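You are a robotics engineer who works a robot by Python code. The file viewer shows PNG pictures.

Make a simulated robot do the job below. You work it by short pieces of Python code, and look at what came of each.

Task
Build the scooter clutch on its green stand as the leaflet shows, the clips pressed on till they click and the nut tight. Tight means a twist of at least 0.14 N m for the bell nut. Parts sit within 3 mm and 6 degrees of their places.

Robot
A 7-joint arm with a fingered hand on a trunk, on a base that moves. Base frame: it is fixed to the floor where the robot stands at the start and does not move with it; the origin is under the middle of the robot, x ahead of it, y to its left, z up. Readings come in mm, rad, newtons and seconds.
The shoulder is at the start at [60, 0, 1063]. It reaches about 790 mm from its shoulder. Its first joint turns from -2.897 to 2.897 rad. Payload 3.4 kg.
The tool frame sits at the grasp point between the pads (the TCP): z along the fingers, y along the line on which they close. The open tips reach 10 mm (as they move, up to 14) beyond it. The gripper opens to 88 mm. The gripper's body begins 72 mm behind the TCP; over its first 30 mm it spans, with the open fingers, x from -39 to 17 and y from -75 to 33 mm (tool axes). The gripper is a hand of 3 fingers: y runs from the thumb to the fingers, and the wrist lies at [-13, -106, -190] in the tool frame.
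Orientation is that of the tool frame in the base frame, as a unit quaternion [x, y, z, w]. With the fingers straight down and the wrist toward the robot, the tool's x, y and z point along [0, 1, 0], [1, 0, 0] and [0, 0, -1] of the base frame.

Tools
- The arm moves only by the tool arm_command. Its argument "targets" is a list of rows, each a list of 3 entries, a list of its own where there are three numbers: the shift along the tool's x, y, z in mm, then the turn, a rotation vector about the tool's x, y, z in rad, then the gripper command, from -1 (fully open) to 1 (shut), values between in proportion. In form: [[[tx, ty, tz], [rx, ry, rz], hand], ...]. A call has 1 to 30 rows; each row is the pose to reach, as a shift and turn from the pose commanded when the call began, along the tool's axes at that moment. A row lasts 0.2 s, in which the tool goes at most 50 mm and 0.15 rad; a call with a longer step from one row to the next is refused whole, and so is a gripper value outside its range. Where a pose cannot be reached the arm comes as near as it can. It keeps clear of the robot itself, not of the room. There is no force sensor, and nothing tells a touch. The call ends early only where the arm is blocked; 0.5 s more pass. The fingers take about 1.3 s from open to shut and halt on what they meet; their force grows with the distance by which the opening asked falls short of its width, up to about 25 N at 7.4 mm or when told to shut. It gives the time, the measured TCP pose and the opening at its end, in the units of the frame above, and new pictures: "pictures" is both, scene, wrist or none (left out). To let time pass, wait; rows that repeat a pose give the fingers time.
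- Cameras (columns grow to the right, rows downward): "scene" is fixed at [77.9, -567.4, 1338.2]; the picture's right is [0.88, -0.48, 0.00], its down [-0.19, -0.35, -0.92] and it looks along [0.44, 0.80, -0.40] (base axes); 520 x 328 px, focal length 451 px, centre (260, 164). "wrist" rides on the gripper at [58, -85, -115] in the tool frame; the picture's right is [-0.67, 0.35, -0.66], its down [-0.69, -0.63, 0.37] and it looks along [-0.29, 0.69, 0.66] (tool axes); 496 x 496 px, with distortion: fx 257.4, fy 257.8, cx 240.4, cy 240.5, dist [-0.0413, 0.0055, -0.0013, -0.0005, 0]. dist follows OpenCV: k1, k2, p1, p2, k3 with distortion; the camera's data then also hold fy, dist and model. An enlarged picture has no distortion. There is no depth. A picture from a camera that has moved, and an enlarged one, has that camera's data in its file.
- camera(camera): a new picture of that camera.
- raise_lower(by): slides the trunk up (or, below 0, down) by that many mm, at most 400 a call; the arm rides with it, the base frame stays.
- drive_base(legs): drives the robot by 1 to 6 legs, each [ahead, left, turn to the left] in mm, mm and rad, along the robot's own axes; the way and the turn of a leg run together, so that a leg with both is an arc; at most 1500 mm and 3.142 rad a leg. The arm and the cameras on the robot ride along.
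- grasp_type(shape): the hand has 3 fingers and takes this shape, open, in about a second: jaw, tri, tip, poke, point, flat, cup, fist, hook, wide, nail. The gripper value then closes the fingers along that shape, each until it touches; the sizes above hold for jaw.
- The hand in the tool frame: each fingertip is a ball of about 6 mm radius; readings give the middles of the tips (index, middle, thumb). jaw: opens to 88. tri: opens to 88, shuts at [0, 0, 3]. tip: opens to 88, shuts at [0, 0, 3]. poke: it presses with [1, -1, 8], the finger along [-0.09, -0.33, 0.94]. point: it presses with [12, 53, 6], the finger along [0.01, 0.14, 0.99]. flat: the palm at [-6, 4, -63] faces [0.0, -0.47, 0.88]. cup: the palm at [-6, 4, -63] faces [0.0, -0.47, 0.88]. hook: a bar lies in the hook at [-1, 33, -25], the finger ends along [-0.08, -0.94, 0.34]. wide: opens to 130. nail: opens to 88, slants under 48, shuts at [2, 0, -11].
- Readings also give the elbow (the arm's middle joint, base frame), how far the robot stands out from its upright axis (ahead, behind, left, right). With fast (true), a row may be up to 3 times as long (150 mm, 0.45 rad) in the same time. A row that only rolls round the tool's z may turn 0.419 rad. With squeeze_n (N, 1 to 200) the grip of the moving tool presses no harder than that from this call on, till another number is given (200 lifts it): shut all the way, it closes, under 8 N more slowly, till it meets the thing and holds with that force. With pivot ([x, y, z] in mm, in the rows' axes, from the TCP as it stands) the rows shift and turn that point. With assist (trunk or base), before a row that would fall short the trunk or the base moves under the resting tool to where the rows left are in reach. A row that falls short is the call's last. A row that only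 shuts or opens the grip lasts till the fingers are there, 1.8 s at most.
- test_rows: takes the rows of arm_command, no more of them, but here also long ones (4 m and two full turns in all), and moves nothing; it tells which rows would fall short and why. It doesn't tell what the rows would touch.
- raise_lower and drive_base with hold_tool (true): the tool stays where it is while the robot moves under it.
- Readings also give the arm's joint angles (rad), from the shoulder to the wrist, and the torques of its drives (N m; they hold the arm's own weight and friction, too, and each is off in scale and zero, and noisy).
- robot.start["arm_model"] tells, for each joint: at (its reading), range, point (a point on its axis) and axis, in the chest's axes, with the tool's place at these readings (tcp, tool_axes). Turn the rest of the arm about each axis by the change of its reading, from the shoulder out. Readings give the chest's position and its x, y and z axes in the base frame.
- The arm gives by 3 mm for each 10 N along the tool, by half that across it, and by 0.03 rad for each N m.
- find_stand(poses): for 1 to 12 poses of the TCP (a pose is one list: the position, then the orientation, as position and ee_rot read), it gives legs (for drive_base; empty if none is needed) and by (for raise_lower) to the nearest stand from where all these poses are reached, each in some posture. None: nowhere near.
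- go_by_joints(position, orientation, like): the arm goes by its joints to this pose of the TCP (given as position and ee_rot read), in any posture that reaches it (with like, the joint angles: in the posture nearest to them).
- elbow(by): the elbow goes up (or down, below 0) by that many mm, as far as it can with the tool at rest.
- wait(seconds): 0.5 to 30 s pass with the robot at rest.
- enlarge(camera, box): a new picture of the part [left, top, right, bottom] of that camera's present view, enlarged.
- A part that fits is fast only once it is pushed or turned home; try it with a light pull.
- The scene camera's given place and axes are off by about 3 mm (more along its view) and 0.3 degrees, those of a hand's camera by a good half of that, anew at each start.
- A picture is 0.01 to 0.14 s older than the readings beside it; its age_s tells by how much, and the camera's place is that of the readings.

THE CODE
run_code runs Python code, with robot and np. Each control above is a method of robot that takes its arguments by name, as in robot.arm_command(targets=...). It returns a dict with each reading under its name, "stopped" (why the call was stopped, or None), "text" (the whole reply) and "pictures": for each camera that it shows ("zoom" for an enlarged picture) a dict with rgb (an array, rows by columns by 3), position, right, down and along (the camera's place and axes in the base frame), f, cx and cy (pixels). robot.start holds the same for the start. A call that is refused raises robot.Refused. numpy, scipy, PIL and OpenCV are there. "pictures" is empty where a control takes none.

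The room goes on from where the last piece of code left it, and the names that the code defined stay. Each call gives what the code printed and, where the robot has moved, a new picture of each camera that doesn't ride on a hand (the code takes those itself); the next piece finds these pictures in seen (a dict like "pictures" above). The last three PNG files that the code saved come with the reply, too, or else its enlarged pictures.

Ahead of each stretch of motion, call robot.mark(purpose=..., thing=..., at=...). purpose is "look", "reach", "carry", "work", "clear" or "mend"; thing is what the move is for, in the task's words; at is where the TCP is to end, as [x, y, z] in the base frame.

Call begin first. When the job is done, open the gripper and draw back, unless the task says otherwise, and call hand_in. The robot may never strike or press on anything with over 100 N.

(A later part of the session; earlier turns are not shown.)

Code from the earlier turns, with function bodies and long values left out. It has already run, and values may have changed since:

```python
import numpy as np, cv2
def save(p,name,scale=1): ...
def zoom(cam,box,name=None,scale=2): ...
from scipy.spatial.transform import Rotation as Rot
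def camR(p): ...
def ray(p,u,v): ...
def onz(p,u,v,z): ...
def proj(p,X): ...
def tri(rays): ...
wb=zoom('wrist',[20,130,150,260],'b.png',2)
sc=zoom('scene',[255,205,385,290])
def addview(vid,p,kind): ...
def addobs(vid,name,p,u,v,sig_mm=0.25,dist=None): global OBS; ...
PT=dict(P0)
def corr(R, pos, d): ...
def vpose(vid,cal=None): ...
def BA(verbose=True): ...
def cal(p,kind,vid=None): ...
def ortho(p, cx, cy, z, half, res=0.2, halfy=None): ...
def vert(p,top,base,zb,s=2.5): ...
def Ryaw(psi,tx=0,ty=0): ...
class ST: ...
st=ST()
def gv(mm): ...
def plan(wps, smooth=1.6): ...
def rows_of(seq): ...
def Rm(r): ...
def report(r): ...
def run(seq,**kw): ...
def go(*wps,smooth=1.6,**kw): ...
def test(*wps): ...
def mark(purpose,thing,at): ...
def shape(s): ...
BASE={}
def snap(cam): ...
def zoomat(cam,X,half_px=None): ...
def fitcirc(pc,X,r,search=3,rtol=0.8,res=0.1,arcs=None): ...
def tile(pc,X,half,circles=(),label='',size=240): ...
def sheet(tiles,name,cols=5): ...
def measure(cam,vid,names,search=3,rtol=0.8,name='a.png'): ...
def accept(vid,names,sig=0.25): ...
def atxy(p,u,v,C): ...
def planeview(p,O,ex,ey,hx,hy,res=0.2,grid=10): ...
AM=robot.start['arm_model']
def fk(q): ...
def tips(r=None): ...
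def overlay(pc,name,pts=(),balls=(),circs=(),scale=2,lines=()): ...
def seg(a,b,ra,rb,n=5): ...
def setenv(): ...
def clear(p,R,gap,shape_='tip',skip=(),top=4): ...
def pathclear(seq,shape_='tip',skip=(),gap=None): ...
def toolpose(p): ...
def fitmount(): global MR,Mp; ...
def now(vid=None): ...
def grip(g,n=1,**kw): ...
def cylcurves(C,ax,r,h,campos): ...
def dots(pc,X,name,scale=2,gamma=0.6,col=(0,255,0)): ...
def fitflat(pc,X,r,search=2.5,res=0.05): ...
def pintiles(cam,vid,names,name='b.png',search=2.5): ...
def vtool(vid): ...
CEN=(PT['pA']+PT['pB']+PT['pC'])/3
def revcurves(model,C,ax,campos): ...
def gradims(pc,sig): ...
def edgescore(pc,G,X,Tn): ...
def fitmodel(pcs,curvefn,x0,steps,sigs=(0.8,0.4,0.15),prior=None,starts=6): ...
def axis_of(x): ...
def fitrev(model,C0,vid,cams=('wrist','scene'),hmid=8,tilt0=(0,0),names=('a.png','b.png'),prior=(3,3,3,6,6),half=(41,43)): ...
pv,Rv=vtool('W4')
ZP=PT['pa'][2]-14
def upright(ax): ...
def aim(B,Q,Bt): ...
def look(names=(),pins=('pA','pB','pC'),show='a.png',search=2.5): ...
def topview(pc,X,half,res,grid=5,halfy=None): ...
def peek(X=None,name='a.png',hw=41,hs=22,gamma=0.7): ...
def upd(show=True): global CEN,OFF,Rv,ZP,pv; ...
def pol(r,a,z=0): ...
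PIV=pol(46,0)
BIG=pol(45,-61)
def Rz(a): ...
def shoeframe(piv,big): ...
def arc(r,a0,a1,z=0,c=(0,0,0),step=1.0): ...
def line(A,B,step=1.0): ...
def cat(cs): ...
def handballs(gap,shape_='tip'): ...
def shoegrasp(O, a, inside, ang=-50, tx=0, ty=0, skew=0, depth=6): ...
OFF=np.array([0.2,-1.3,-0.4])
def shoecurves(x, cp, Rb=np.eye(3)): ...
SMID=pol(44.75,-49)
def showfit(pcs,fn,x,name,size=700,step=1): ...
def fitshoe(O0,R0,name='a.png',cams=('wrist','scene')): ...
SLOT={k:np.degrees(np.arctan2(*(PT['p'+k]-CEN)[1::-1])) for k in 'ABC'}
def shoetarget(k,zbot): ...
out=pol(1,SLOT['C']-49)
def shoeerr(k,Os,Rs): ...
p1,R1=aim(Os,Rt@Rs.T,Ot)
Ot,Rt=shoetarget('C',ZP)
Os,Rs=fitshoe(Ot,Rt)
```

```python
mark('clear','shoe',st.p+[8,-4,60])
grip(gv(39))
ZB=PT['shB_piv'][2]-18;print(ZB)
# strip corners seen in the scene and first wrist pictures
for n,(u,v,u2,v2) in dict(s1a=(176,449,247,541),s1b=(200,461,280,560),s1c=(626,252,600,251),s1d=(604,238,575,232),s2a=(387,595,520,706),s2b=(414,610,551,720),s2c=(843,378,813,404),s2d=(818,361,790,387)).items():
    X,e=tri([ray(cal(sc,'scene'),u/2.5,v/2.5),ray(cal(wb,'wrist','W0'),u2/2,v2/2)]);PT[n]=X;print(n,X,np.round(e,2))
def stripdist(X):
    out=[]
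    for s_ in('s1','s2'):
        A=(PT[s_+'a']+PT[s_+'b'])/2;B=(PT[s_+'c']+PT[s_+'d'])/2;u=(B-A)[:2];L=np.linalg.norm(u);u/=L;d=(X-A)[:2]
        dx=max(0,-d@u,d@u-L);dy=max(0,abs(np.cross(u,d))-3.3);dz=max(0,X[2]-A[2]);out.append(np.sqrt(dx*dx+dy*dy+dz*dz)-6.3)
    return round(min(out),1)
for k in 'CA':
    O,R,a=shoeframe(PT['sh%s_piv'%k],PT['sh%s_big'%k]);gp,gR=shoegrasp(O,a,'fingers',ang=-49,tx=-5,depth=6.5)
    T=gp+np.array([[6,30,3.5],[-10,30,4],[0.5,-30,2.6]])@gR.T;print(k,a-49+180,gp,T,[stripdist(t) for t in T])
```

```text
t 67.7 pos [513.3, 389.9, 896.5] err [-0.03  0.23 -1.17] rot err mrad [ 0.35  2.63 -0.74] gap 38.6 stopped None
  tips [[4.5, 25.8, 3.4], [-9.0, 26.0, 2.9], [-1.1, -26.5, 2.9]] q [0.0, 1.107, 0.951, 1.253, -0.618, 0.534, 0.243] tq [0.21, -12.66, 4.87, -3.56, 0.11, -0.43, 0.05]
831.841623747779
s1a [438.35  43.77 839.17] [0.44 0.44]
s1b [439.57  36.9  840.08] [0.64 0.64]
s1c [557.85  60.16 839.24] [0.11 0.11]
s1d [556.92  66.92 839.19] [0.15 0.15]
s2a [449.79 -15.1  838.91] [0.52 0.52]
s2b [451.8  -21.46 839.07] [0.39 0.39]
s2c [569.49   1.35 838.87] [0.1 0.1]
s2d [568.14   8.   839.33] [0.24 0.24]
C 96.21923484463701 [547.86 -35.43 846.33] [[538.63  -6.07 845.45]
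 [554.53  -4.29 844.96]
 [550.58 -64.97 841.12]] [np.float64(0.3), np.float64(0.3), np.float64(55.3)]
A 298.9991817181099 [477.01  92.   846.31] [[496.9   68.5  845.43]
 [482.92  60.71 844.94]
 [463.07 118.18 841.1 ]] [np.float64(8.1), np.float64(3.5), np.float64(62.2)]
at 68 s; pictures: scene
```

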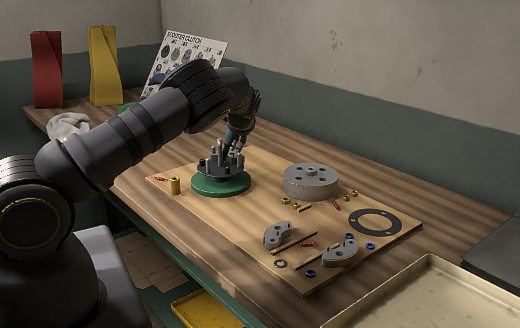

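```python
OFF=np.array([0.4,-1.0,-0.3])
O,R,a=shoeframe(PT['shC_piv'],PT['shC_big']);gp,gR=shoegrasp(O,a,'fingers',ang=-49,tx=-4,depth=5.6)
pp_,pR=shoegrasp(np.r_[CEN[:2],ZP+18],SLOT['B'],'fingers',ang=-49,tx=-4,depth=5.6);print(clear(pp_,pR,25,'jaw',skip=('plate','pa')),clear(pp_,pR,39,'jaw',skip=('plate','pa')))
lean=pol(1,SLOT['C']-49-90)
wp=[dict(p=st.p+[0,0,14]+1.5*lean,v=10),dict(p=st.p+[0,0,48]+12*lean+10*out,v=22),dict(p=[560,320,985],g=gv(43)),dict(p=gp-OFF+[0,30,85],R=gR),dict(p=gp-OFF+[0,0,30],v=25)]
s=plan(wp);print(pathclear(s,'jaw',skip=('pb',)));test(*wp,dict(p=gp),dict(p=gp+[0,0,120]),dict(p=pp_+[0,0,70],R=pR),dict(p=pp_))
```

```text
[(5.9, 'index', 'shaft'), (6.8, 'middle', 'shaft'), (15.5, 'middle', 'pB'), (16.4, 'palm', 'shaft')] [(2.2, 'index', 'shaft'), (3.3, 'middle', 'shaft'), (16.4, 'palm', 'shaft'), (17.6, 'middle', 'pB')]
[(0.4, 'thumb', 'shaft', 0), (1.5, 'thumb', 'shaft', 1), (6.9, 'thumb', 'shaft', 2)]
every row is in reach
fingertips at the last pose, as now bent (base frame): [[475.0, 339.0, 894.0], [489.0, 341.0, 894.0], [488.0, 288.0, 892.0]]
at 68 s; pictures: scene
```

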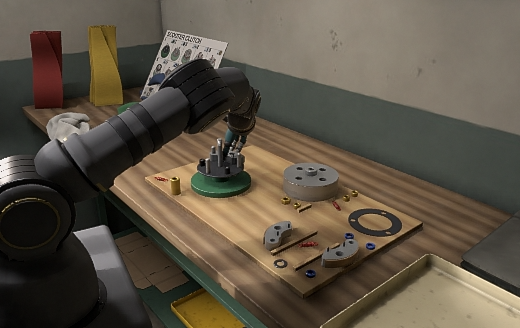

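```python
mark('reach','shoe',gp)
r=run(s)
look(['shC_piv','shC_big','shA_big','shA_piv','washer','clip1','clip2','clip3','nut','sp1'],[],show='a.png')
save(BASE['wrist'],'b.png',2)
dots(cal(zoomat('scene',np.r_[CEN[:2],910],43),'scene'),[],'c.png',gamma=.8)
```

```text
t 72.2 pos [547.9, -36.0, 877.7] err [ 0.44 -1.62  0.17] rot err mrad [-3.6  -1.97 -0.49] gap 41.8 stopped None
  tips [[5.6, 27.3, 4.3], [-8.3, 28.1, 4.0], [0.0, -28.8, 2.6]] q [0.815, 1.447, 1.354, 0.991, -0.63, 1.459, -1.613] tq [0.06, -13.13, 5.21, -1.13, 0.46, 0.03, 0.09]
W16 {'shC_piv': [-0.1, -0.1], 'shC_big': [-0.4, 0.1], 'shA_big': [-0.2, 0.2], 'shA_piv': [-0.4, 0.2], 'washer': [-0.5, 0.3], 'clip1': [-0.4, -0.0], 'clip2': [0.5, 0.2], 'clip3': [-0.1, -0.1], 'nut': [0.0, 0.3], 'sp1': [-2.4, 1.7]}
at 72 s; pictures: scene, a.png, b.png, c.png
```

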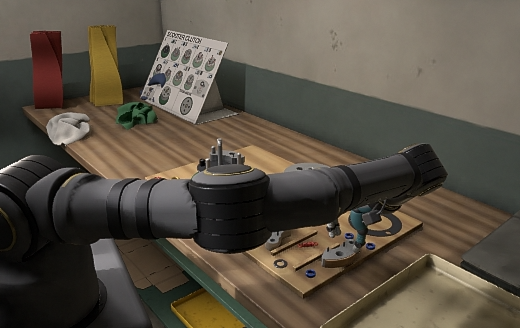

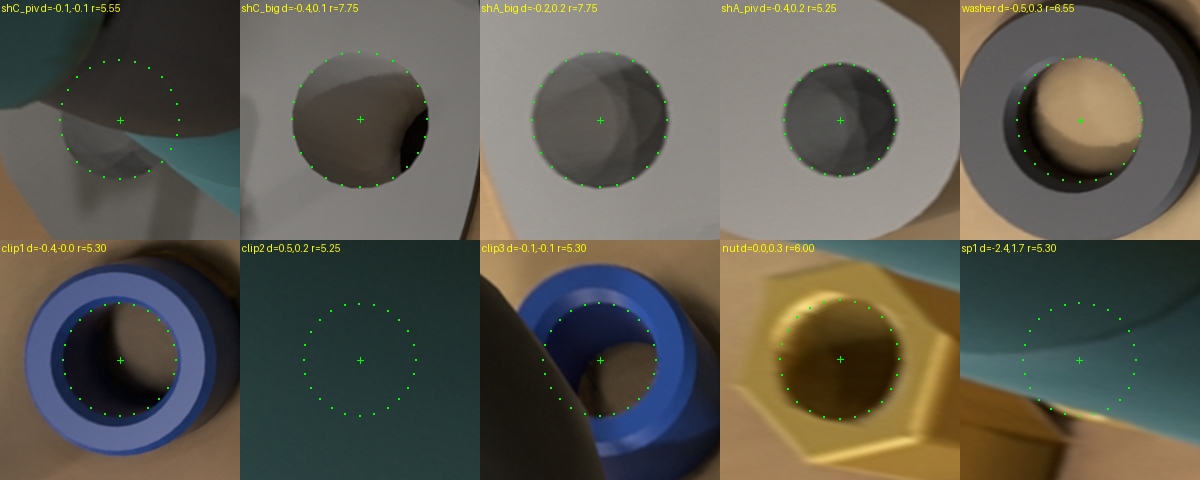

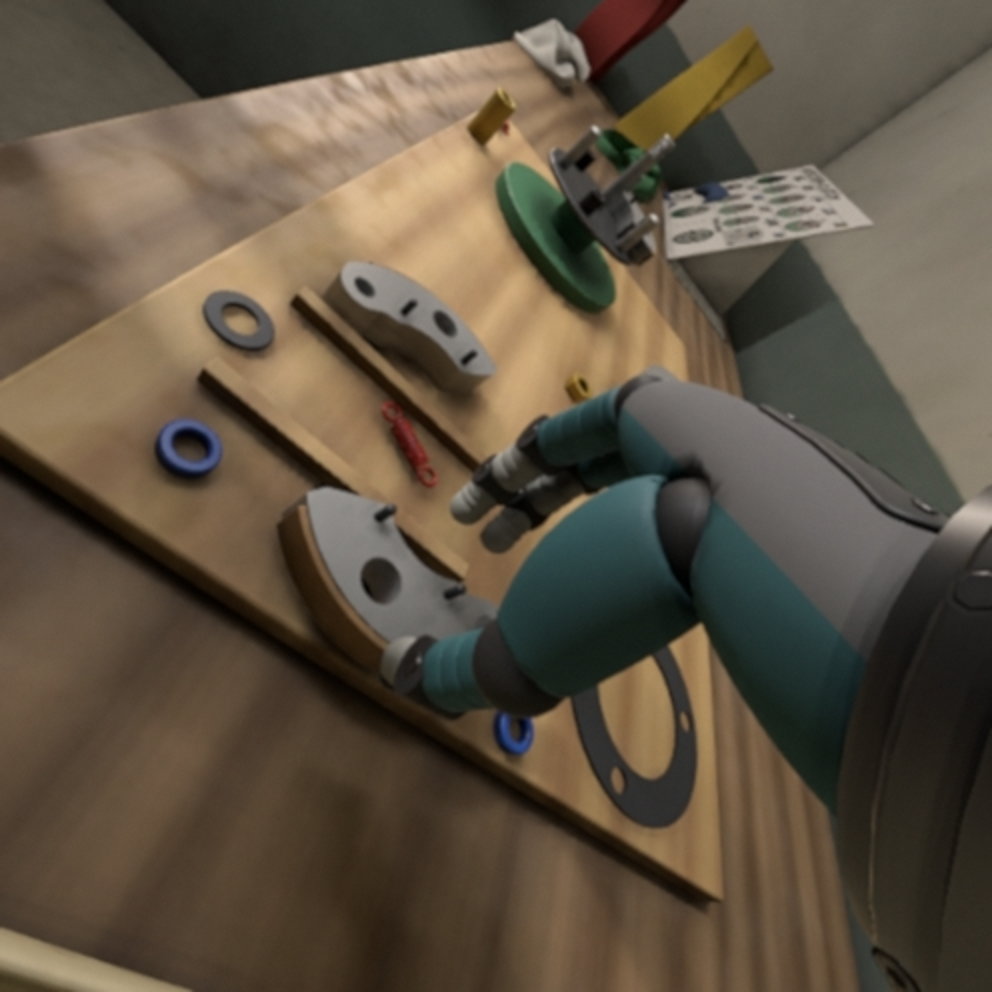

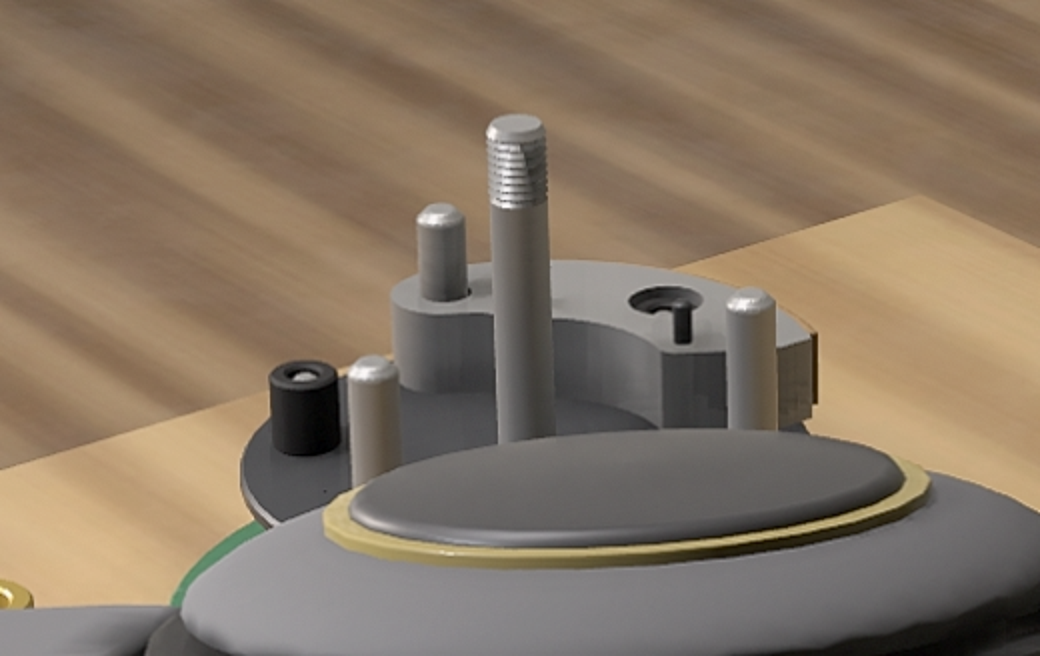

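```python
accept(st.vid,['shC_big','shA_big','shA_piv','clip1','clip3','nut'],0.12);accept(st.vid,['washer'],0.25);BA(False);upd();print(st.last['elbow'])
LEAF=[zoom('scene',b) for b in([135,22,235,128],[152,24,232,74],[143,50,223,100],[136,76,216,126])]
Xs=(PT['sprC1']+PT['sprC2'])/2;SPC=(zoomat('wrist',Xs),st.vid)
O,R,a=shoeframe(PT['shC_piv'],PT['shC_big']);gp,gR=shoegrasp(O,a,'fingers',ang=-49,tx=-4,depth=5.6)
go(dict(p=gp-OFF+[0,0,15],R=gR,v=12),dict(p=gp-OFF,v=8))
r=grip(1,squeeze_n=20)
look(['shA_big','shA_piv','washer','clip1'],[],show='b.png');accept(st.vid,['shA_big','shA_piv','clip1'],0.12);BA(False);upd()
Os,Rs=fitshoe(O,R)
```

```text
OFF [ 1.28 -2.08 -0.21] rot [-4.89 -0.74 -0.44] CEN [478.02 359.68 918.72]
[258.4, -167.6, 1086.3]
t 73.7 pos [546.1, -35.0, 847.9] err [-0.33 -1.66  0.45] rot err mrad [ 0.5  -3.75  0.61] gap 41.8 stopped None
  tips [[5.6, 27.3, 4.3], [-8.3, 28.1, 4.0], [0.0, -28.8, 2.6]] q [0.813, 1.491, 1.321, 1.0, -0.642, 1.412, -1.641] tq [-0.43, -11.74, 4.75, -1.25, 0.27, 0.07, 0.04]
t 75.0 pos [546.5, -33.3, 846.9] err [ 0.07  0.04 -0.55] rot err mrad [-1.71  0.14  0.75] gap 28.6 stopped None
  tips [[5.3, 19.4, 3.1], [-10.4, 21.0, 3.5], [0.3, -21.9, 2.1]] q [0.813, 1.491, 1.319, 1.0, -0.644, 1.41, -1.641] tq [-0.33, -13.46, 5.42, -1.29, 0.57, 0.09, 0.12]
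W17 {'shA_big': [-1.1, -1.0], 'shA_piv': [-0.8, -0.8], 'washer': [-0.9, 0.0], 'clip1': [-1.1, -0.0]}
OFF [ 0.49 -0.65 -0.84] rot [-4.07 -0.52 -0.18] CEN [477.96 359.57 918.71]
shoe shift [ 0.06 -0.34 -0.34] turn [ 0.34 -0.17 -0.33] score 0.256 tilt [-0.17 -0.33]
at 75 s; pictures: scene, b.png, a.png
```

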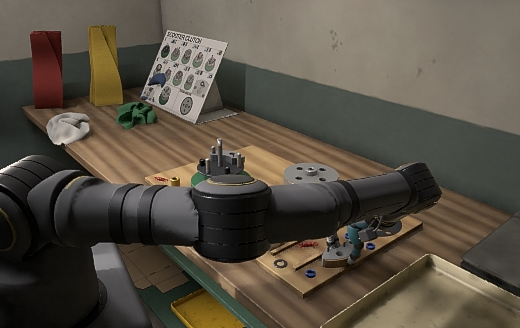

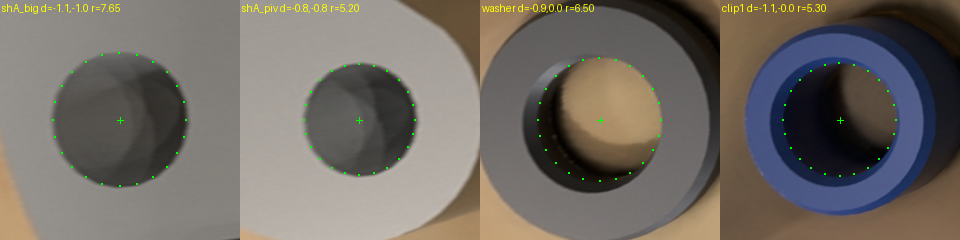

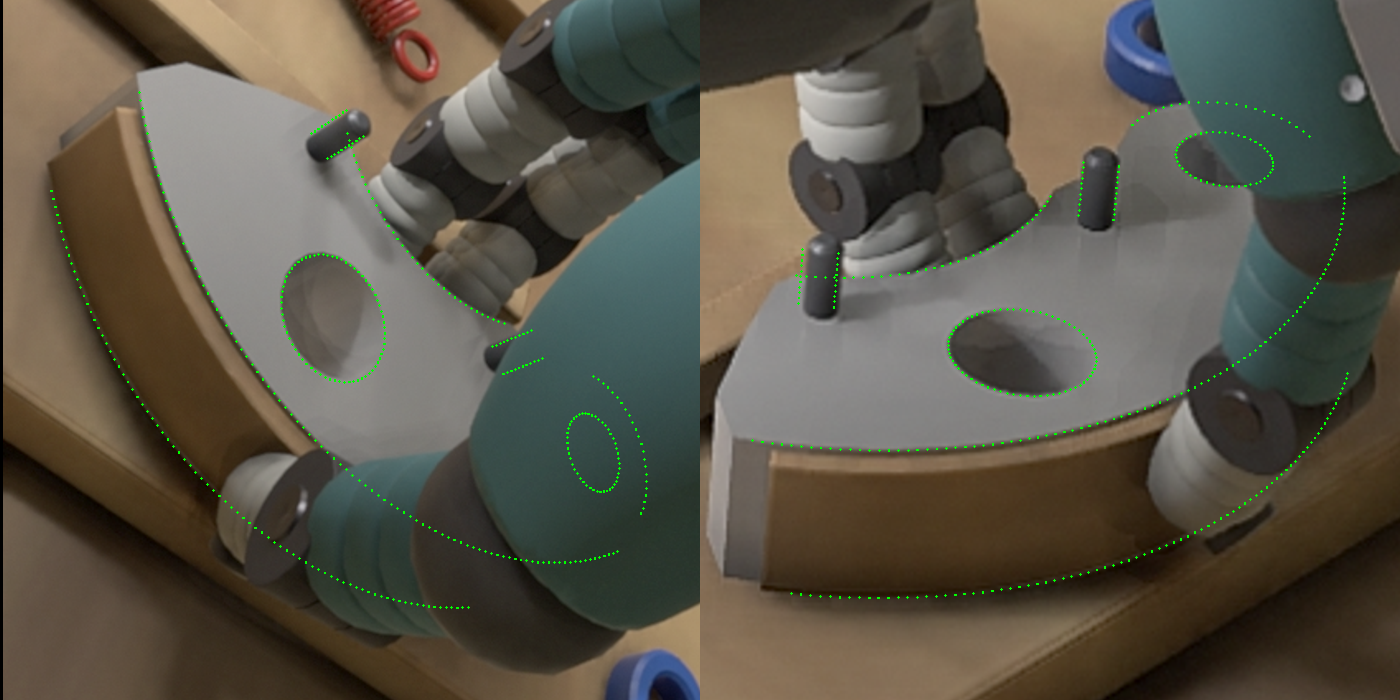

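```python
def carryshoe(k,Os,Rs,first):
    global Ot,Rt,out
    Ot,Rt=shoetarget(k,PT['p'+k][2]+5);p1,R1=aim(Os,Rt@Rs.T,Ot);out=pol(1,SLOT[k]-49)
    wp=[dict(p=st.p+[0,0,25],v=12)]+first(p1,R1)+[dict(p=p1+6*out+[0,0,18],R=R1,v=22),dict(p=p1,v=10)]
    s=plan(wp);pc_=pathclear(s,'jaw',gap=28);print(pc_);assert pc_[0][0]>2
    mark('carry','shoe',p1-[0,0,42]);return run(s)
r=carryshoe('B',Os,Rs,lambda p1,R1:[dict(p=st.p+[0,20,85],v=28),dict(p=p1+50*out+[0,0,24],R=R1)])
look([],['pA','pB','pC','pc','pa'],show='b.png')
save(BASE['wrist'],'c.png',2)
```

```text
[(5.5, 'middle', 'shaft', 17), (6.4, 'middle', 'shaft', 16), (11.2, 'middle', 'shaft', 15)]
t 79.6 pos [482.2, 315.2, 939.8] err [ 0.39 -2.06  0.16] rot err mrad [ 2.11 -0.02 -1.61] gap 27.6 stopped None
  tips [[5.1, 19.5, 2.4], [-10.4, 21.0, 3.5], [-1.1, -22.1, 2.9]] q [0.276, 1.232, 1.353, 1.29, -0.614, 0.991, -0.956] tq [-0.07, -12.59, 7.21, -2.05, 0.72, -0.31, 0.07]
W18 {'pA': [-1.3, -0.7], 'pB': [0.7, 1.2], 'pC': [-2.5, -1.4], 'pc': [-1.5, -0.4], 'pa': [-1.3, -1.0]}
at 80 s; pictures: scene, b.png, c.png
```

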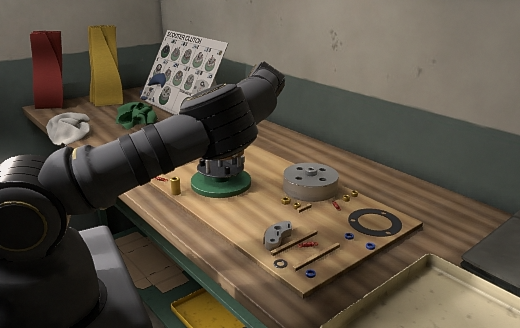

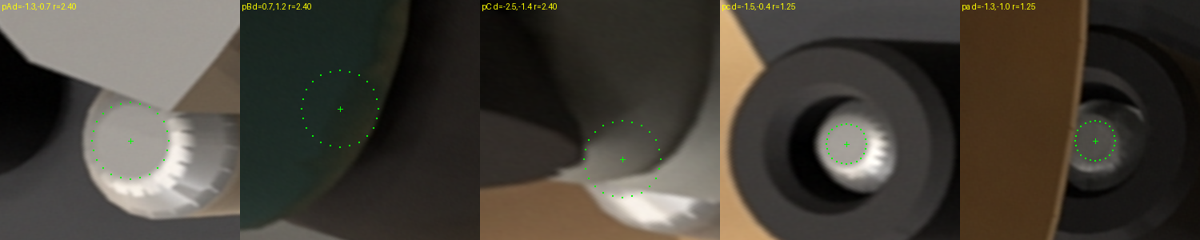

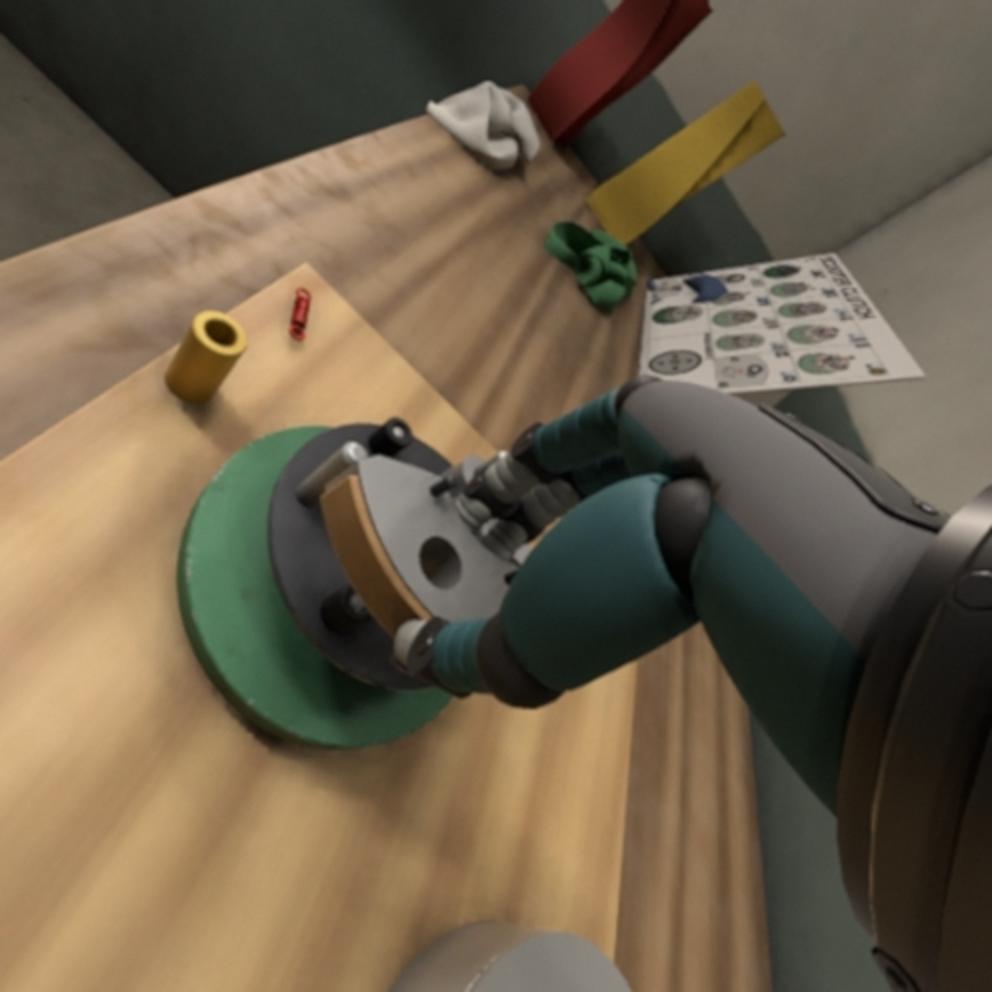

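```python
accept(st.vid,['pA','pc','pa'],0.12)
measure('wrist',st.vid,['sleeve'],search=3,rtol=0.2,name='b.png');accept(st.vid,['sleeve'],0.15);BA(False);upd()
Os,Rs=fitshoe(Ot,Rt,cams=('wrist',));shoeerr('B',Os,Rs)
dots(cal(zoomat('scene',np.r_[CEN[:2],910],43),'scene'),shoecurves(np.r_[Os+Rs@SMID,0,0,0],cal(BASE['scene'],'scene')['position'],Rs)[0],'c.png',gamma=.8)
```

```text
OFF [ 0.43 -1.16 -0.95] rot [-1.3   4.27 -2.53] CEN [477.89 359.36 918.55]
shoe shift [ 1.1   0.98 -2.75] turn [1.82 0.82 0.58] score 0.247 tilt [ 0.83 -1.82]
pivot bottom - pin top [0.65 2.1  2.59]  big hole bottom - short pin [ 0.76  1.74 24.29]
at 80 s; pictures: b.png, a.png, c.png
```

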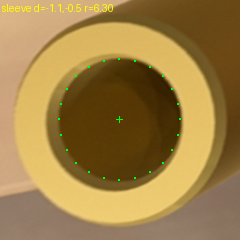

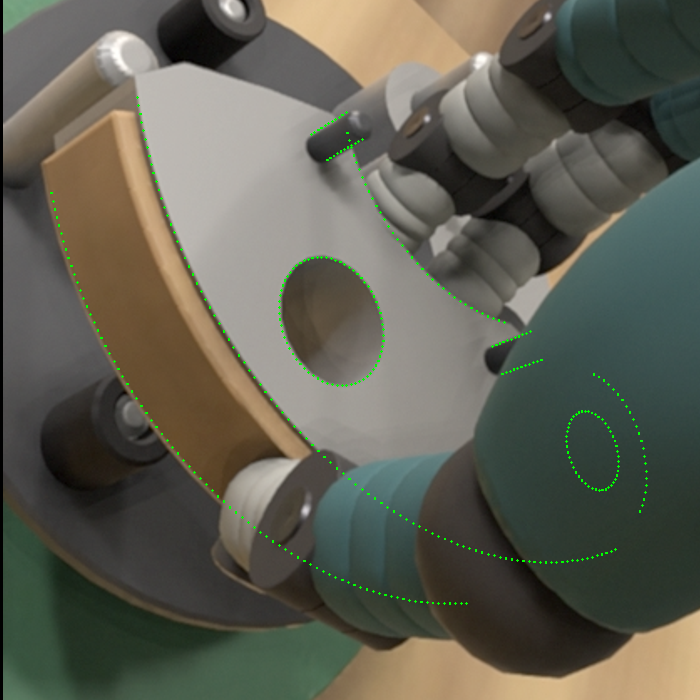

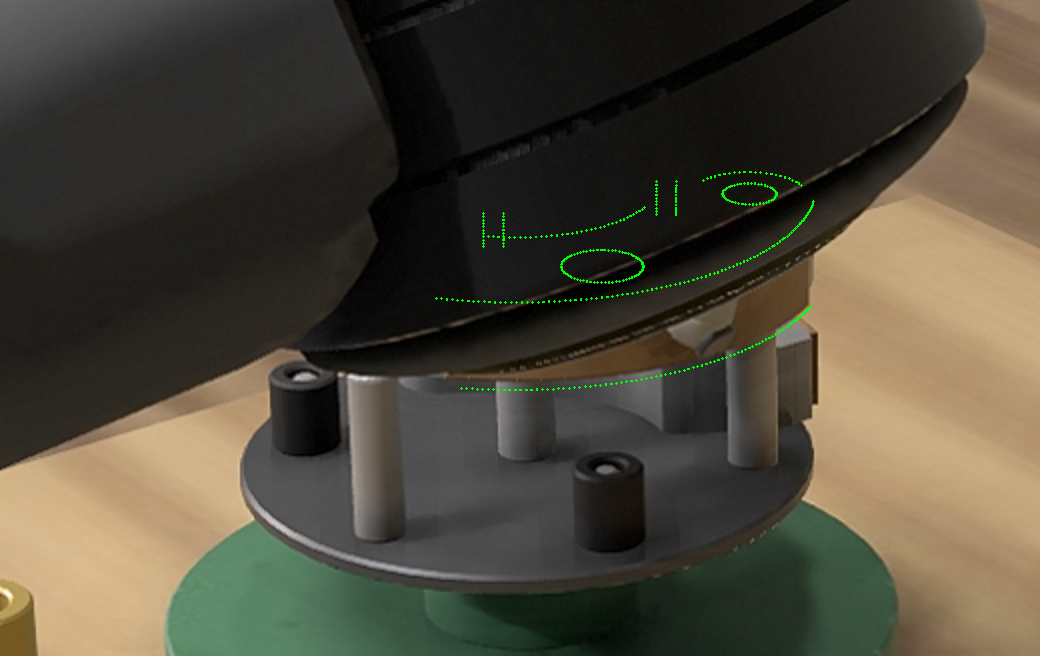

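```python
def fitshoe2(O0,R0,scenemask,name='a.png',prior=(2,2,2,3,3,3)):
    m=O0+R0@SMID;pcs=[cal(zoomat(c,O0+R0@pol(40,-52,-4),85 if c=='wrist' else 43),c,st.vid if c=='wrist' else None) for c in('wrist','scene')]
    def fn(x,cp):
        X,T=shoecurves(x,cp,R0);R=Rot.from_rotvec(np.radians(x[3:])).as_matrix()@R0;L=(X-(x[:3]-R@SMID))@R
        if np.linalg.norm(cp-m)>500: k=scenemask(L)
        else: k=np.degrees(np.arctan2(L[:,1],L[:,0]))<-38
        return X[k],T[k]
    x,s=fitmodel(pcs,fn,list(m)+[0,0,0],[1,1,1,1.5,1.5,1.5],sigs=(0.8,0.4,0.15),prior=np.array(prior))
    showfit(pcs,fn,x,name);R=Rot.from_rotvec(np.radians(x[3:])).as_matrix()@R0;O=x[:3]-R@SMID
    print('shoe shift',x[:3]-m,'turn',x[3:],'score %.3f'%s,'tilt',np.degrees(R[:2,2]));return O,R
Os,Rs=fitshoe2(Ot,Rt,lambda L:L[:,2]<-10);shoeerr('B',Os,Rs)
```

```text
shoe shift [ 0.52 -1.05 -0.31] turn [0.04 1.06 0.42] score 0.351 tilt [ 1.06 -0.03]
pivot bottom - pin top [ 0.04 -0.58  4.29]  big hole bottom - short pin [ 0.1  -0.82 26.78]
at 80 s; pictures: a.png
```

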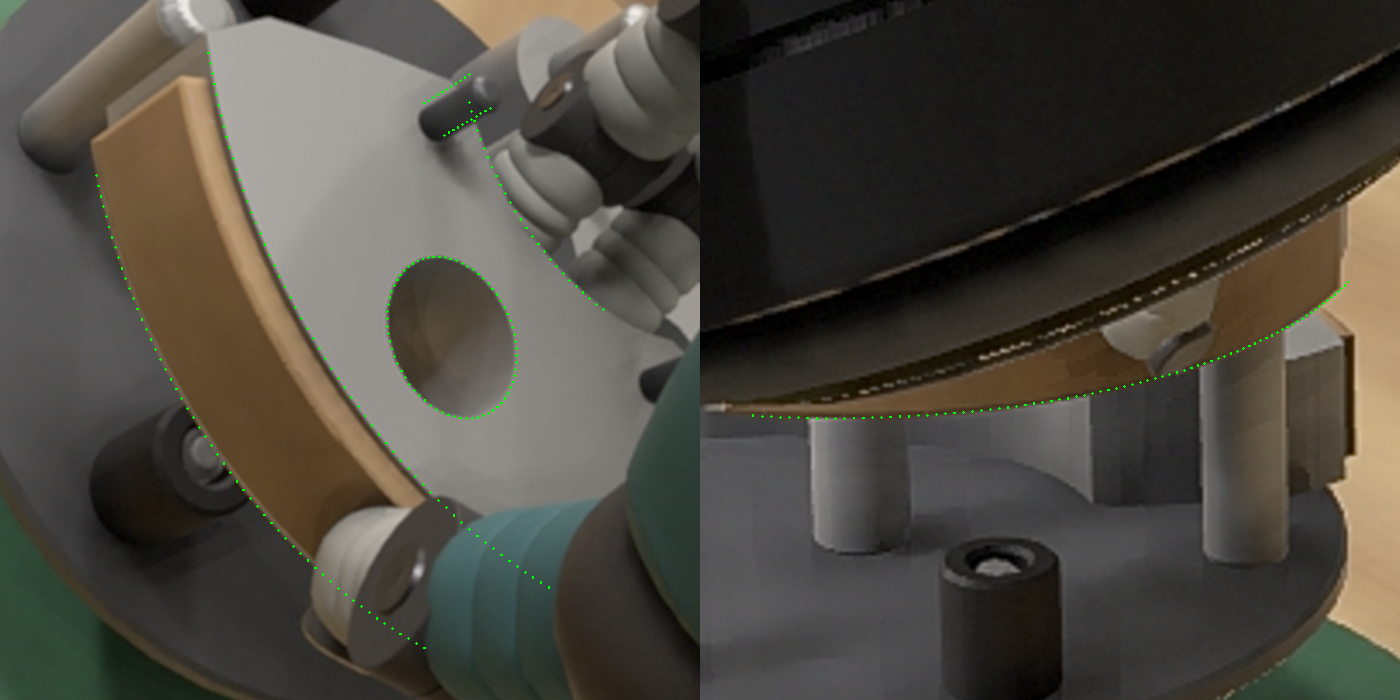

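```python
Ot,Rt=shoetarget('B',PT['pB'][2]+2.5);p1,R1=aim(Os,Rt@Rs.T,Ot)
r=go(dict(p=p1,R=R1,n=1),dict(p=p1-[0,0,7],v=4),dict(p=p1-[0,0,20.5],v=6),smooth=1)
look(['sleeve'],['pA','pc'],show='b.png')
save(BASE['wrist'],'c.png',2)
Os,Rs=fitshoe2(Ot-[0,0,20.5],Rt,lambda L:L[:,2]<-10);shoeerr('B',Os,Rs)
```

```text
t 81.3 pos [481.8, 315.4, 924.8] err [ 0.52 -2.73  8.08] rot err mrad [ 27.89   4.7  -12.52] gap 26.9 stopped None
  tips [[5.1, 19.5, 2.4], [-10.7, 21.3, 3.7], [-1.1, -22.1, 2.9]] q [0.304, 1.253, 1.337, 1.344, -0.625, 0.913, -0.965] tq [-3.87, -6.64, 2.4, 2.32, -0.27, 0.69, -0.31]
clock: 81.3
position: [481.8, 315.4, 924.8]
ee_rot: [-0.063, 0.997, 0.045, 0.004]
finger_gap: 26.9
shape: jaw
fingertips: [[5.1, 19.5, 2.4], [-10.7, 21.3, 3.7], [-1.1, -22.1, 2.9]]
joint angles: [0.304, 1.253, 1.337, 1.344, -0.625, 0.913, -0.965]
joint torques: [-3.87, -6.64, 2.4, 2.32, -0.27, 0.69, -0.31]
elbow: [307.4, -41.8, 1136.8]
joints allow a turn about the tool's z of: [3.142, -0.698]
trunk travel left (down, up): [-536.0, 54.0]
robot x, y, heading: [1.6, -1.1, -0.001]
stands out: [561.0, 245.0, 365.0, 237.0]
chest position: [-1.2, -1.8, 1062.5]
chest axes: [[1.0, -0.0001, 0.0003], [0.0001, 1.0, 0.0008], [-0.0003, -0.0008, 1.0]]
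W19 {'pA': [0.7, 0.6], 'pc': [0.4, 0.6], 'sleeve': [0.9, 0.1]}
shoe shift [0.7  1.3  0.37] turn [-3.34 -0.1  -0.12] score 0.174 tilt [-0.1   3.34]
pivot bottom - pin top [  0.71   0.17 -18.67]  big hole bottom - short pin [0.58 0.35 4.15]
at 81 s; pictures: scene, b.png, c.png, a.png
```

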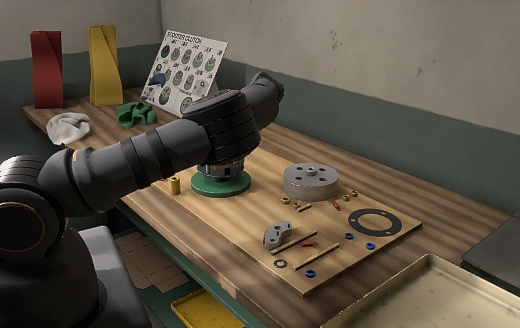

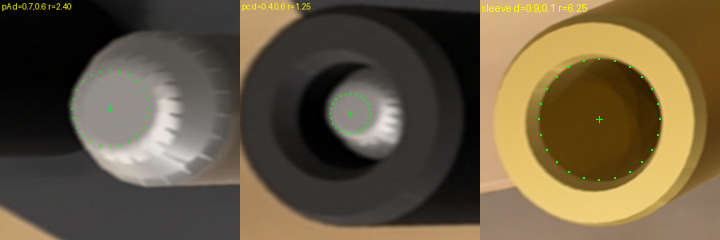

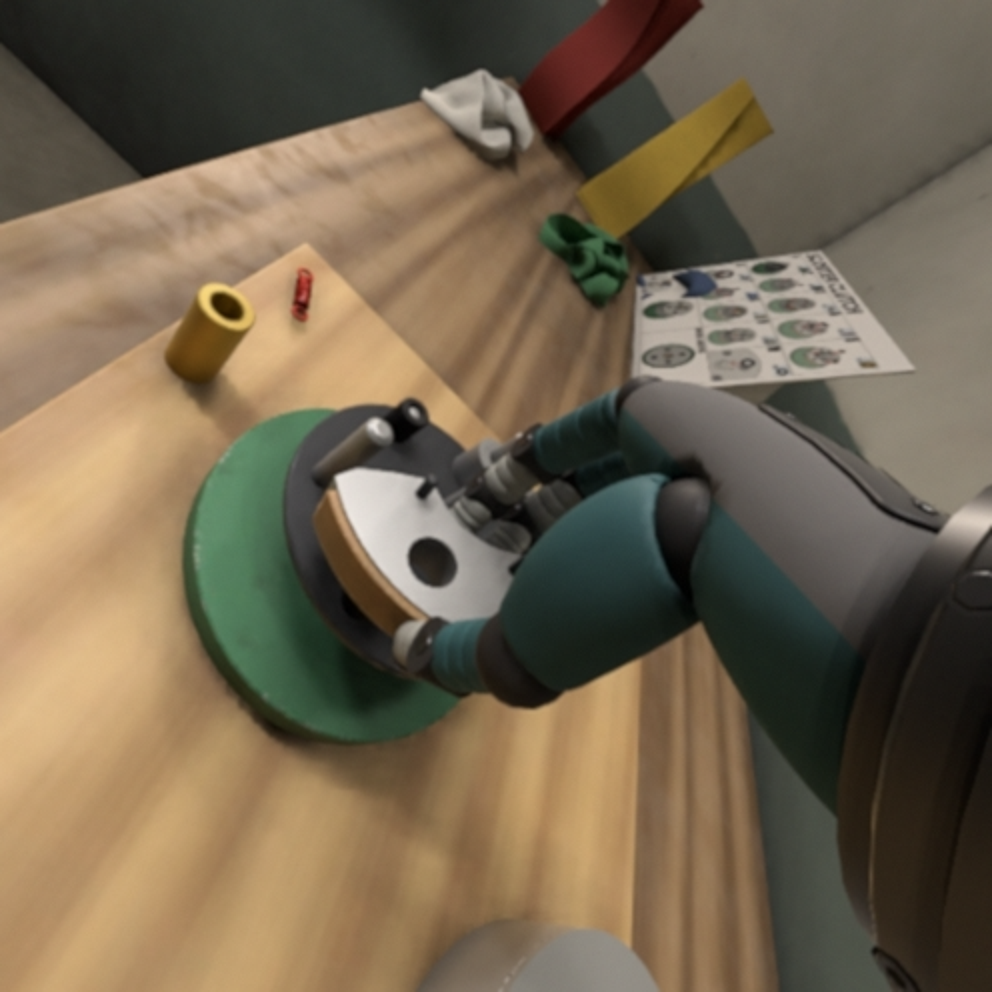

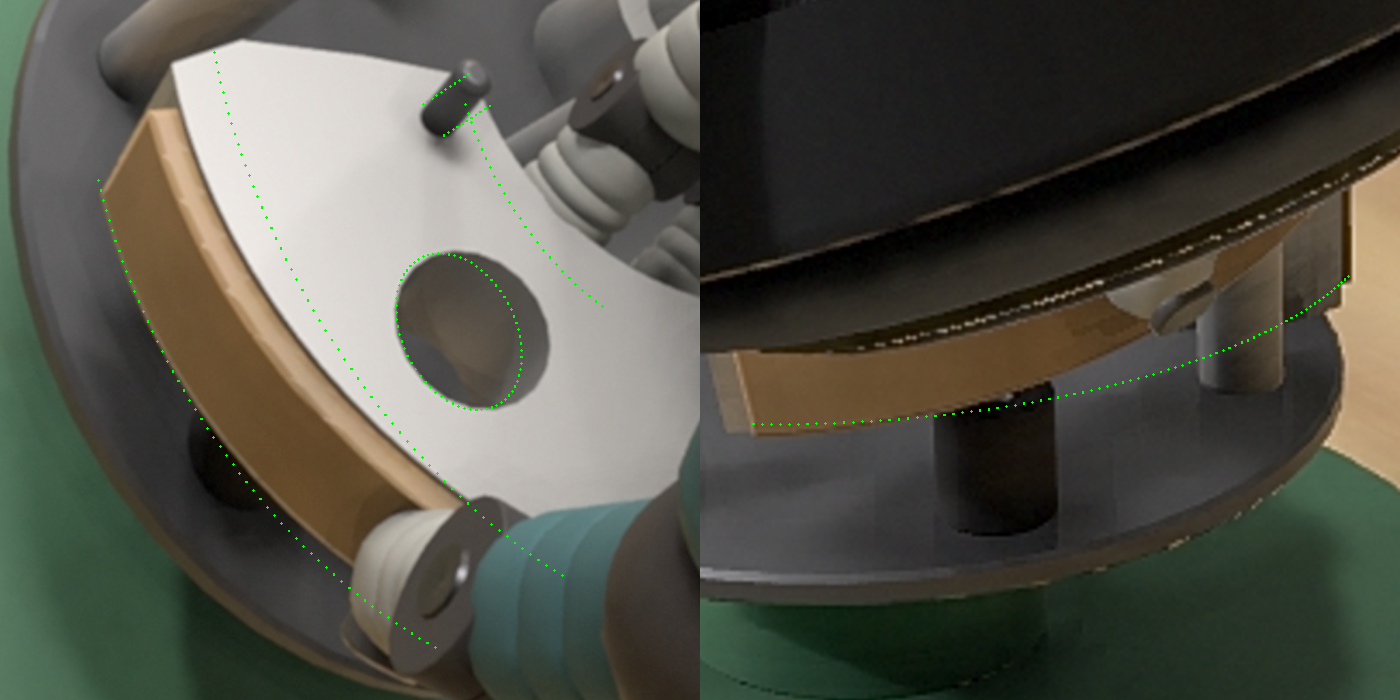

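```python
accept(st.vid,['pA','pc','sleeve'],0.12);BA(False);OFFold=OFF.copy();upd()
Rtilt=Rot.from_rotvec(np.radians(12)*pol(1,SLOT['B']-49)).as_matrix()@Rt
m0=Ot+Rt@SMID-[0,0,13]
Os,Rs=fitshoe2(m0-Rtilt@SMID,Rtilt,lambda L:L[:,2]<-10,prior=(5,5,5,8,8,8));shoeerr('B',Os,Rs)
print('pivot top',Os+Rs@PIV-PT['pB'])
Os2,Rs2=fitshoe2(Os,Rs,lambda L:L[:,2]<-10,prior=(5,5,5,8,8,8));shoeerr('B',Os2,Rs2)
```

```text
OFF [ 1.31 -3.46  6.91] rot [ 24.9    5.41 -13.91] CEN [477.93 359.44 918.64]
shoe shift [-1.43 -3.41  1.67] turn [ 3.54 -2.5   0.39] score 0.353 tilt [-14.2  -5.2]
pivot bottom - pin top [ 1.68 -2.26  1.48]  big hole bottom - short pin [ 3.15 -1.68 11.07]
pivot top [-2.78 -3.89 18.84]
shoe shift [-0.19 -0.53  0.45] turn [ 0.21 -0.76 -0.93] score 0.369 tilt [-15.02  -5.16]
pivot bottom - pin top [ 1.92 -3.35  2.48]  big hole bottom - short pin [ 3.24 -2.07 11.47]
at 81 s; pictures: a.png
```

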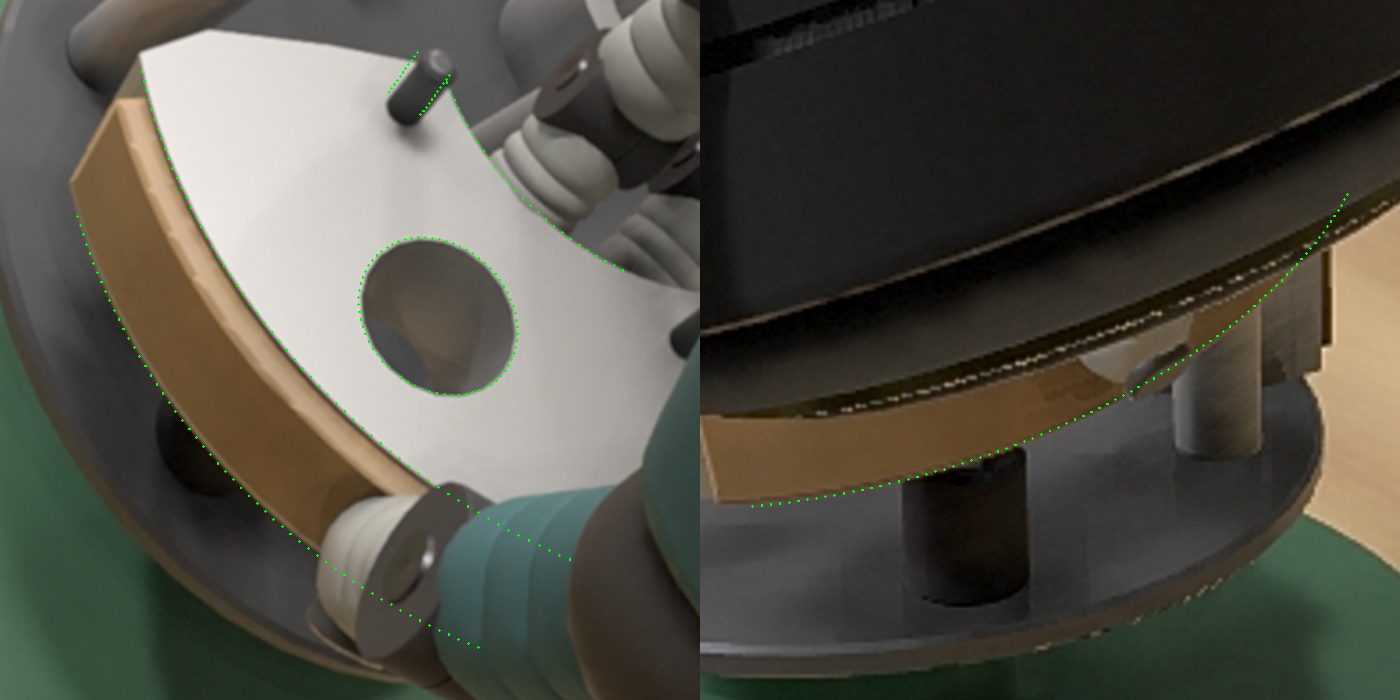

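```python
def jac(r):
    q=r['joint angles'];R=np.eye(3);t=np.zeros(3);tcp=fk(q)[0];J=[]
    for i in range(7):
        a=np.array(AM['axis'][i]);a=a/np.linalg.norm(a);p=np.array(AM['point'][i]);aw=R@a;pw=R@p+t
        J.append(np.r_[np.cross(aw,tcp-pw)/1000,aw]);Ri=Rot.from_rotvec(a*(q[i]-AM['at'][i])).as_matrix();t=t+R@(p-Ri@p);R=R@Ri
    return np.array(J)
def wrench(r,r0):
    d=np.array(r['joint torques'])-np.array(r0['joint torques']);w=1/np.array([.4,.5,.4,.3,.1,.08,.04])
    return -np.linalg.lstsq(jac(r)*w[:,None],d*w,rcond=None)[0]
w_=wrench(st.log[-1][3],st.log[-2][3]);print(w_,'line of action offset',np.cross(w_[:3],w_[3:])/(w_[:3]@w_[:3])*1000)
top=np.r_[CEN[:2],ZP+72];print('shaft top in tool',Rv.T@(top-pv),'pin top in tool',Rv.T@(PT['pB']-pv))
pc_=cal(zoomat('wrist',top,41),'wrist',st.vid)
dots(pc_,np.concatenate([arc(6,0,360,-1.5,c=top)[0],arc(4.5,0,360,0,c=top)[0]]),'a.png',gamma=.55)
```

```text
[ 2.85 -6.4  16.76  0.44  0.28 -0.29] line of action offset [-8.64 25.07 11.03]
shaft top in tool [ -1.3   47.46 -26.26] pin top in tool [-36.11  14.84   6.76]
at 81 s; pictures: a.png
```

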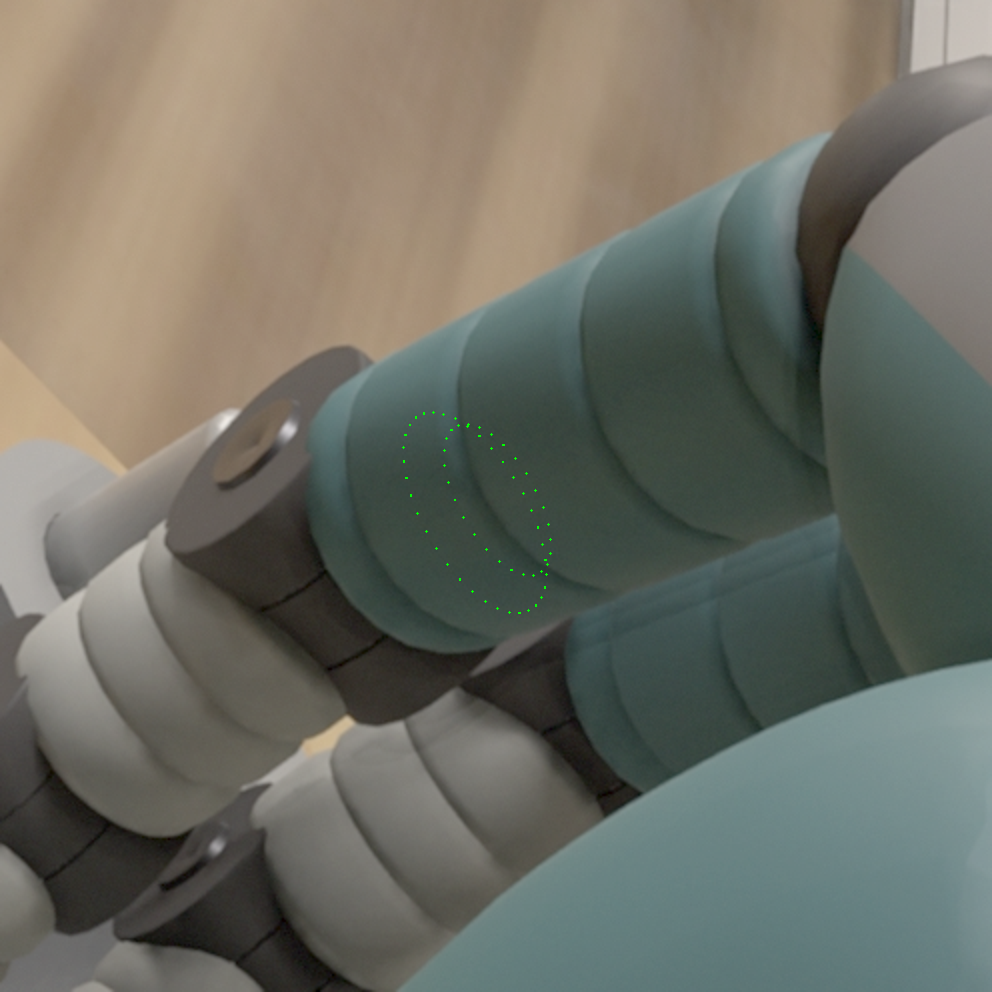

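```python
o,d=ray(pc_,255/2,440/2);ot=Rv.T@(o-pv);dt=Rv.T@d
for xx in(10,12,14,16,18): print('PIP disc',ot+dt*(xx-ot[0])/dt[0])
for uv in[(168,525),(205,556),(360,722),(345,345)]:
    o,d=ray(pc_,uv[0]/2,uv[1]/2);dt=Rv.T@d;print(uv,[ot+dt*(xx-ot[0])/dt[0] for xx in(0,14)])
pf=cal(zoomat('wrist',pv+Rv@[3,25,-15],50),'wrist',st.vid)
planeview(pf,pv+Rv@[14,25,-15],Rv[:,1],Rv[:,2],30,30,0.06,5).save('a.png')
```

```text
PIP disc [ 10.    43.79 -19.73]
PIP disc [ 12.    38.36 -23.73]
PIP disc [ 14.    32.92 -27.73]
PIP disc [ 16.    27.49 -31.73]
PIP disc [ 18.    22.06 -35.73]
(168, 525) [array([-0.  , 65.55,  5.91]), array([ 14.  ,  28.86, -23.48])]
(205, 556) [array([ 0.  , 57.79, -0.77]), array([ 14.  ,  23.02, -28.51])]
(360, 722) [array([ -0.  ,  28.57, -24.12]), array([ 14.  ,   1.  , -46.11])]
(345, 345) [array([ 0.  , 77.68, -5.15]), array([ 14.  ,  38.01, -31.81])]
at 81 s; pictures: a.png
```

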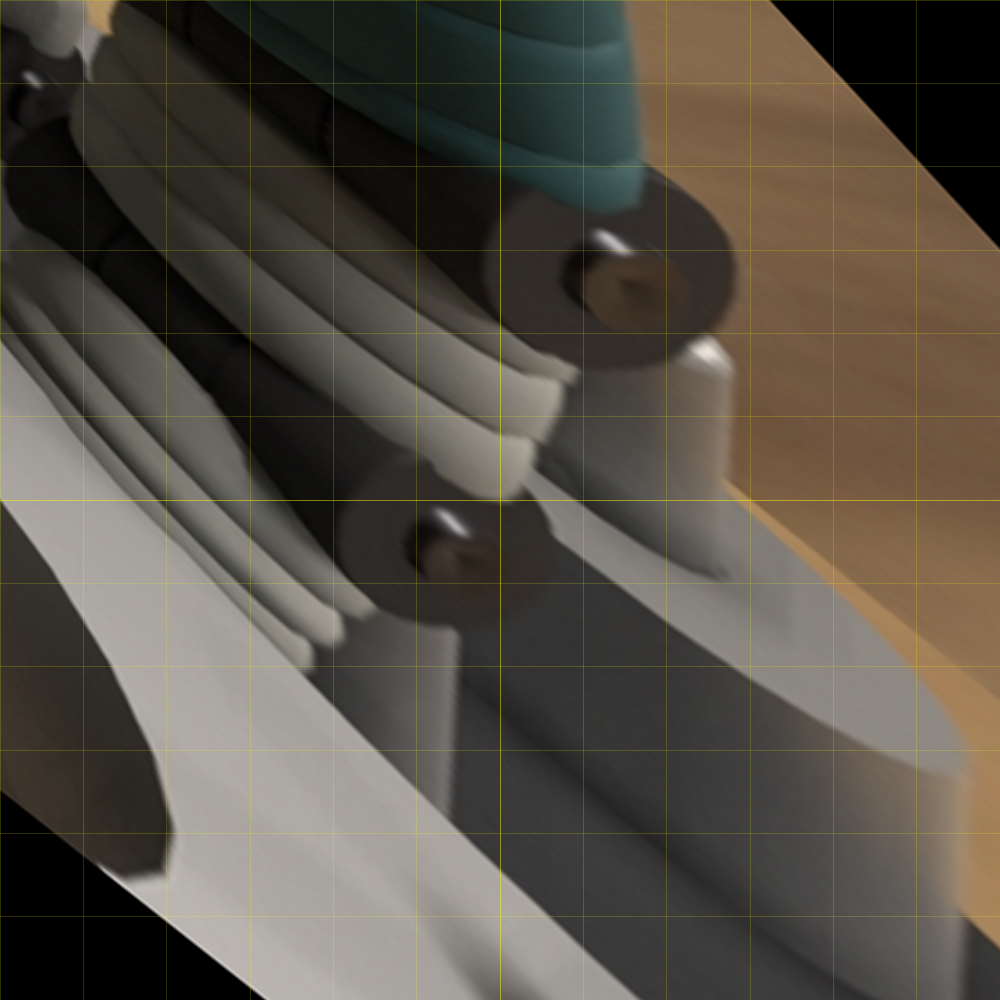

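```python
Os,Rs=Os2,Rs2
hO=Rv.T@(Os-pv);hR=Rv.T@Rs     # shoe in the tool
OFF=OFFold.copy()
a_=SLOT['B']+4;Rd=Rz(a_);Od=np.array([470,195,ZB+18])-Rd@SMID
R1=Rd@hR.T;p1=Od-R1@hO-OFF
print(p1,R1, p1+np.array(st.last['fingertips'])@R1.T)
gp,gR=shoegrasp(Od,a_,'thumb',ang=-49,tx=3,ty=24,depth=5.3);pp_,pR=shoegrasp(np.r_[CEN[:2],ZP+18],SLOT['B'],'thumb',ang=-49,tx=3,ty=24,depth=5.3)
print(clear(gp,gR,50,'jaw'),clear(pp_,pR,28,'jaw',skip=('plate','pa')),clear(p1,R1,45,'jaw'))
wp=[dict(p=st.p+[0,-3,14],v=7),dict(p=st.p+[1,-8,42],v=14),dict(p=st.p+[0,-70,45],R=R1,v=30),dict(p=p1+[0,0,50],v=30),dict(p=p1+[0,0,14],v=20)]
test(*wp,dict(p=p1+[0,0,60]),dict(p=gp+[0,0,60],R=Ryaw(10)),dict(R=gR),dict(p=gp),dict(p=gp+[0,0,120]),dict(p=pp_+[0,0,70],R=pR),dict(p=pp_))
```

```text
[468.15 199.18 846.1 ] [[-0.95 -0.19 -0.26]
 [-0.19  0.98 -0.02]
 [ 0.26  0.03 -0.97]] [[458.93 217.26 845.62]
 [473.19 222.05 840.32]
 [472.71 177.65 842.42]]
[(51.9, 'thumb', 'green'), (60.5, 'cam', 'shaft'), (66.6, 'cam', 'pA'), (67.2, 'thumb', 'plate')] [(3.5, 'thumb', 'shaft'), (18.5, 'thumb', 'pA'), (23.4, 'thumb', 'pB'), (34.0, 'palm', 'shaft')] [(43.4, 'middle', 'green'), (48.6, 'index', 'green'), (58.5, 'middle', 'plate'), (63.1, 'index', 'plate')]
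every row is in reach
fingertips at the last pose, as now bent (base frame): [[493.0, 296.0, 895.0], [479.0, 292.0, 889.0], [481.0, 335.0, 896.0]]
at 81 s; pictures: scene
```

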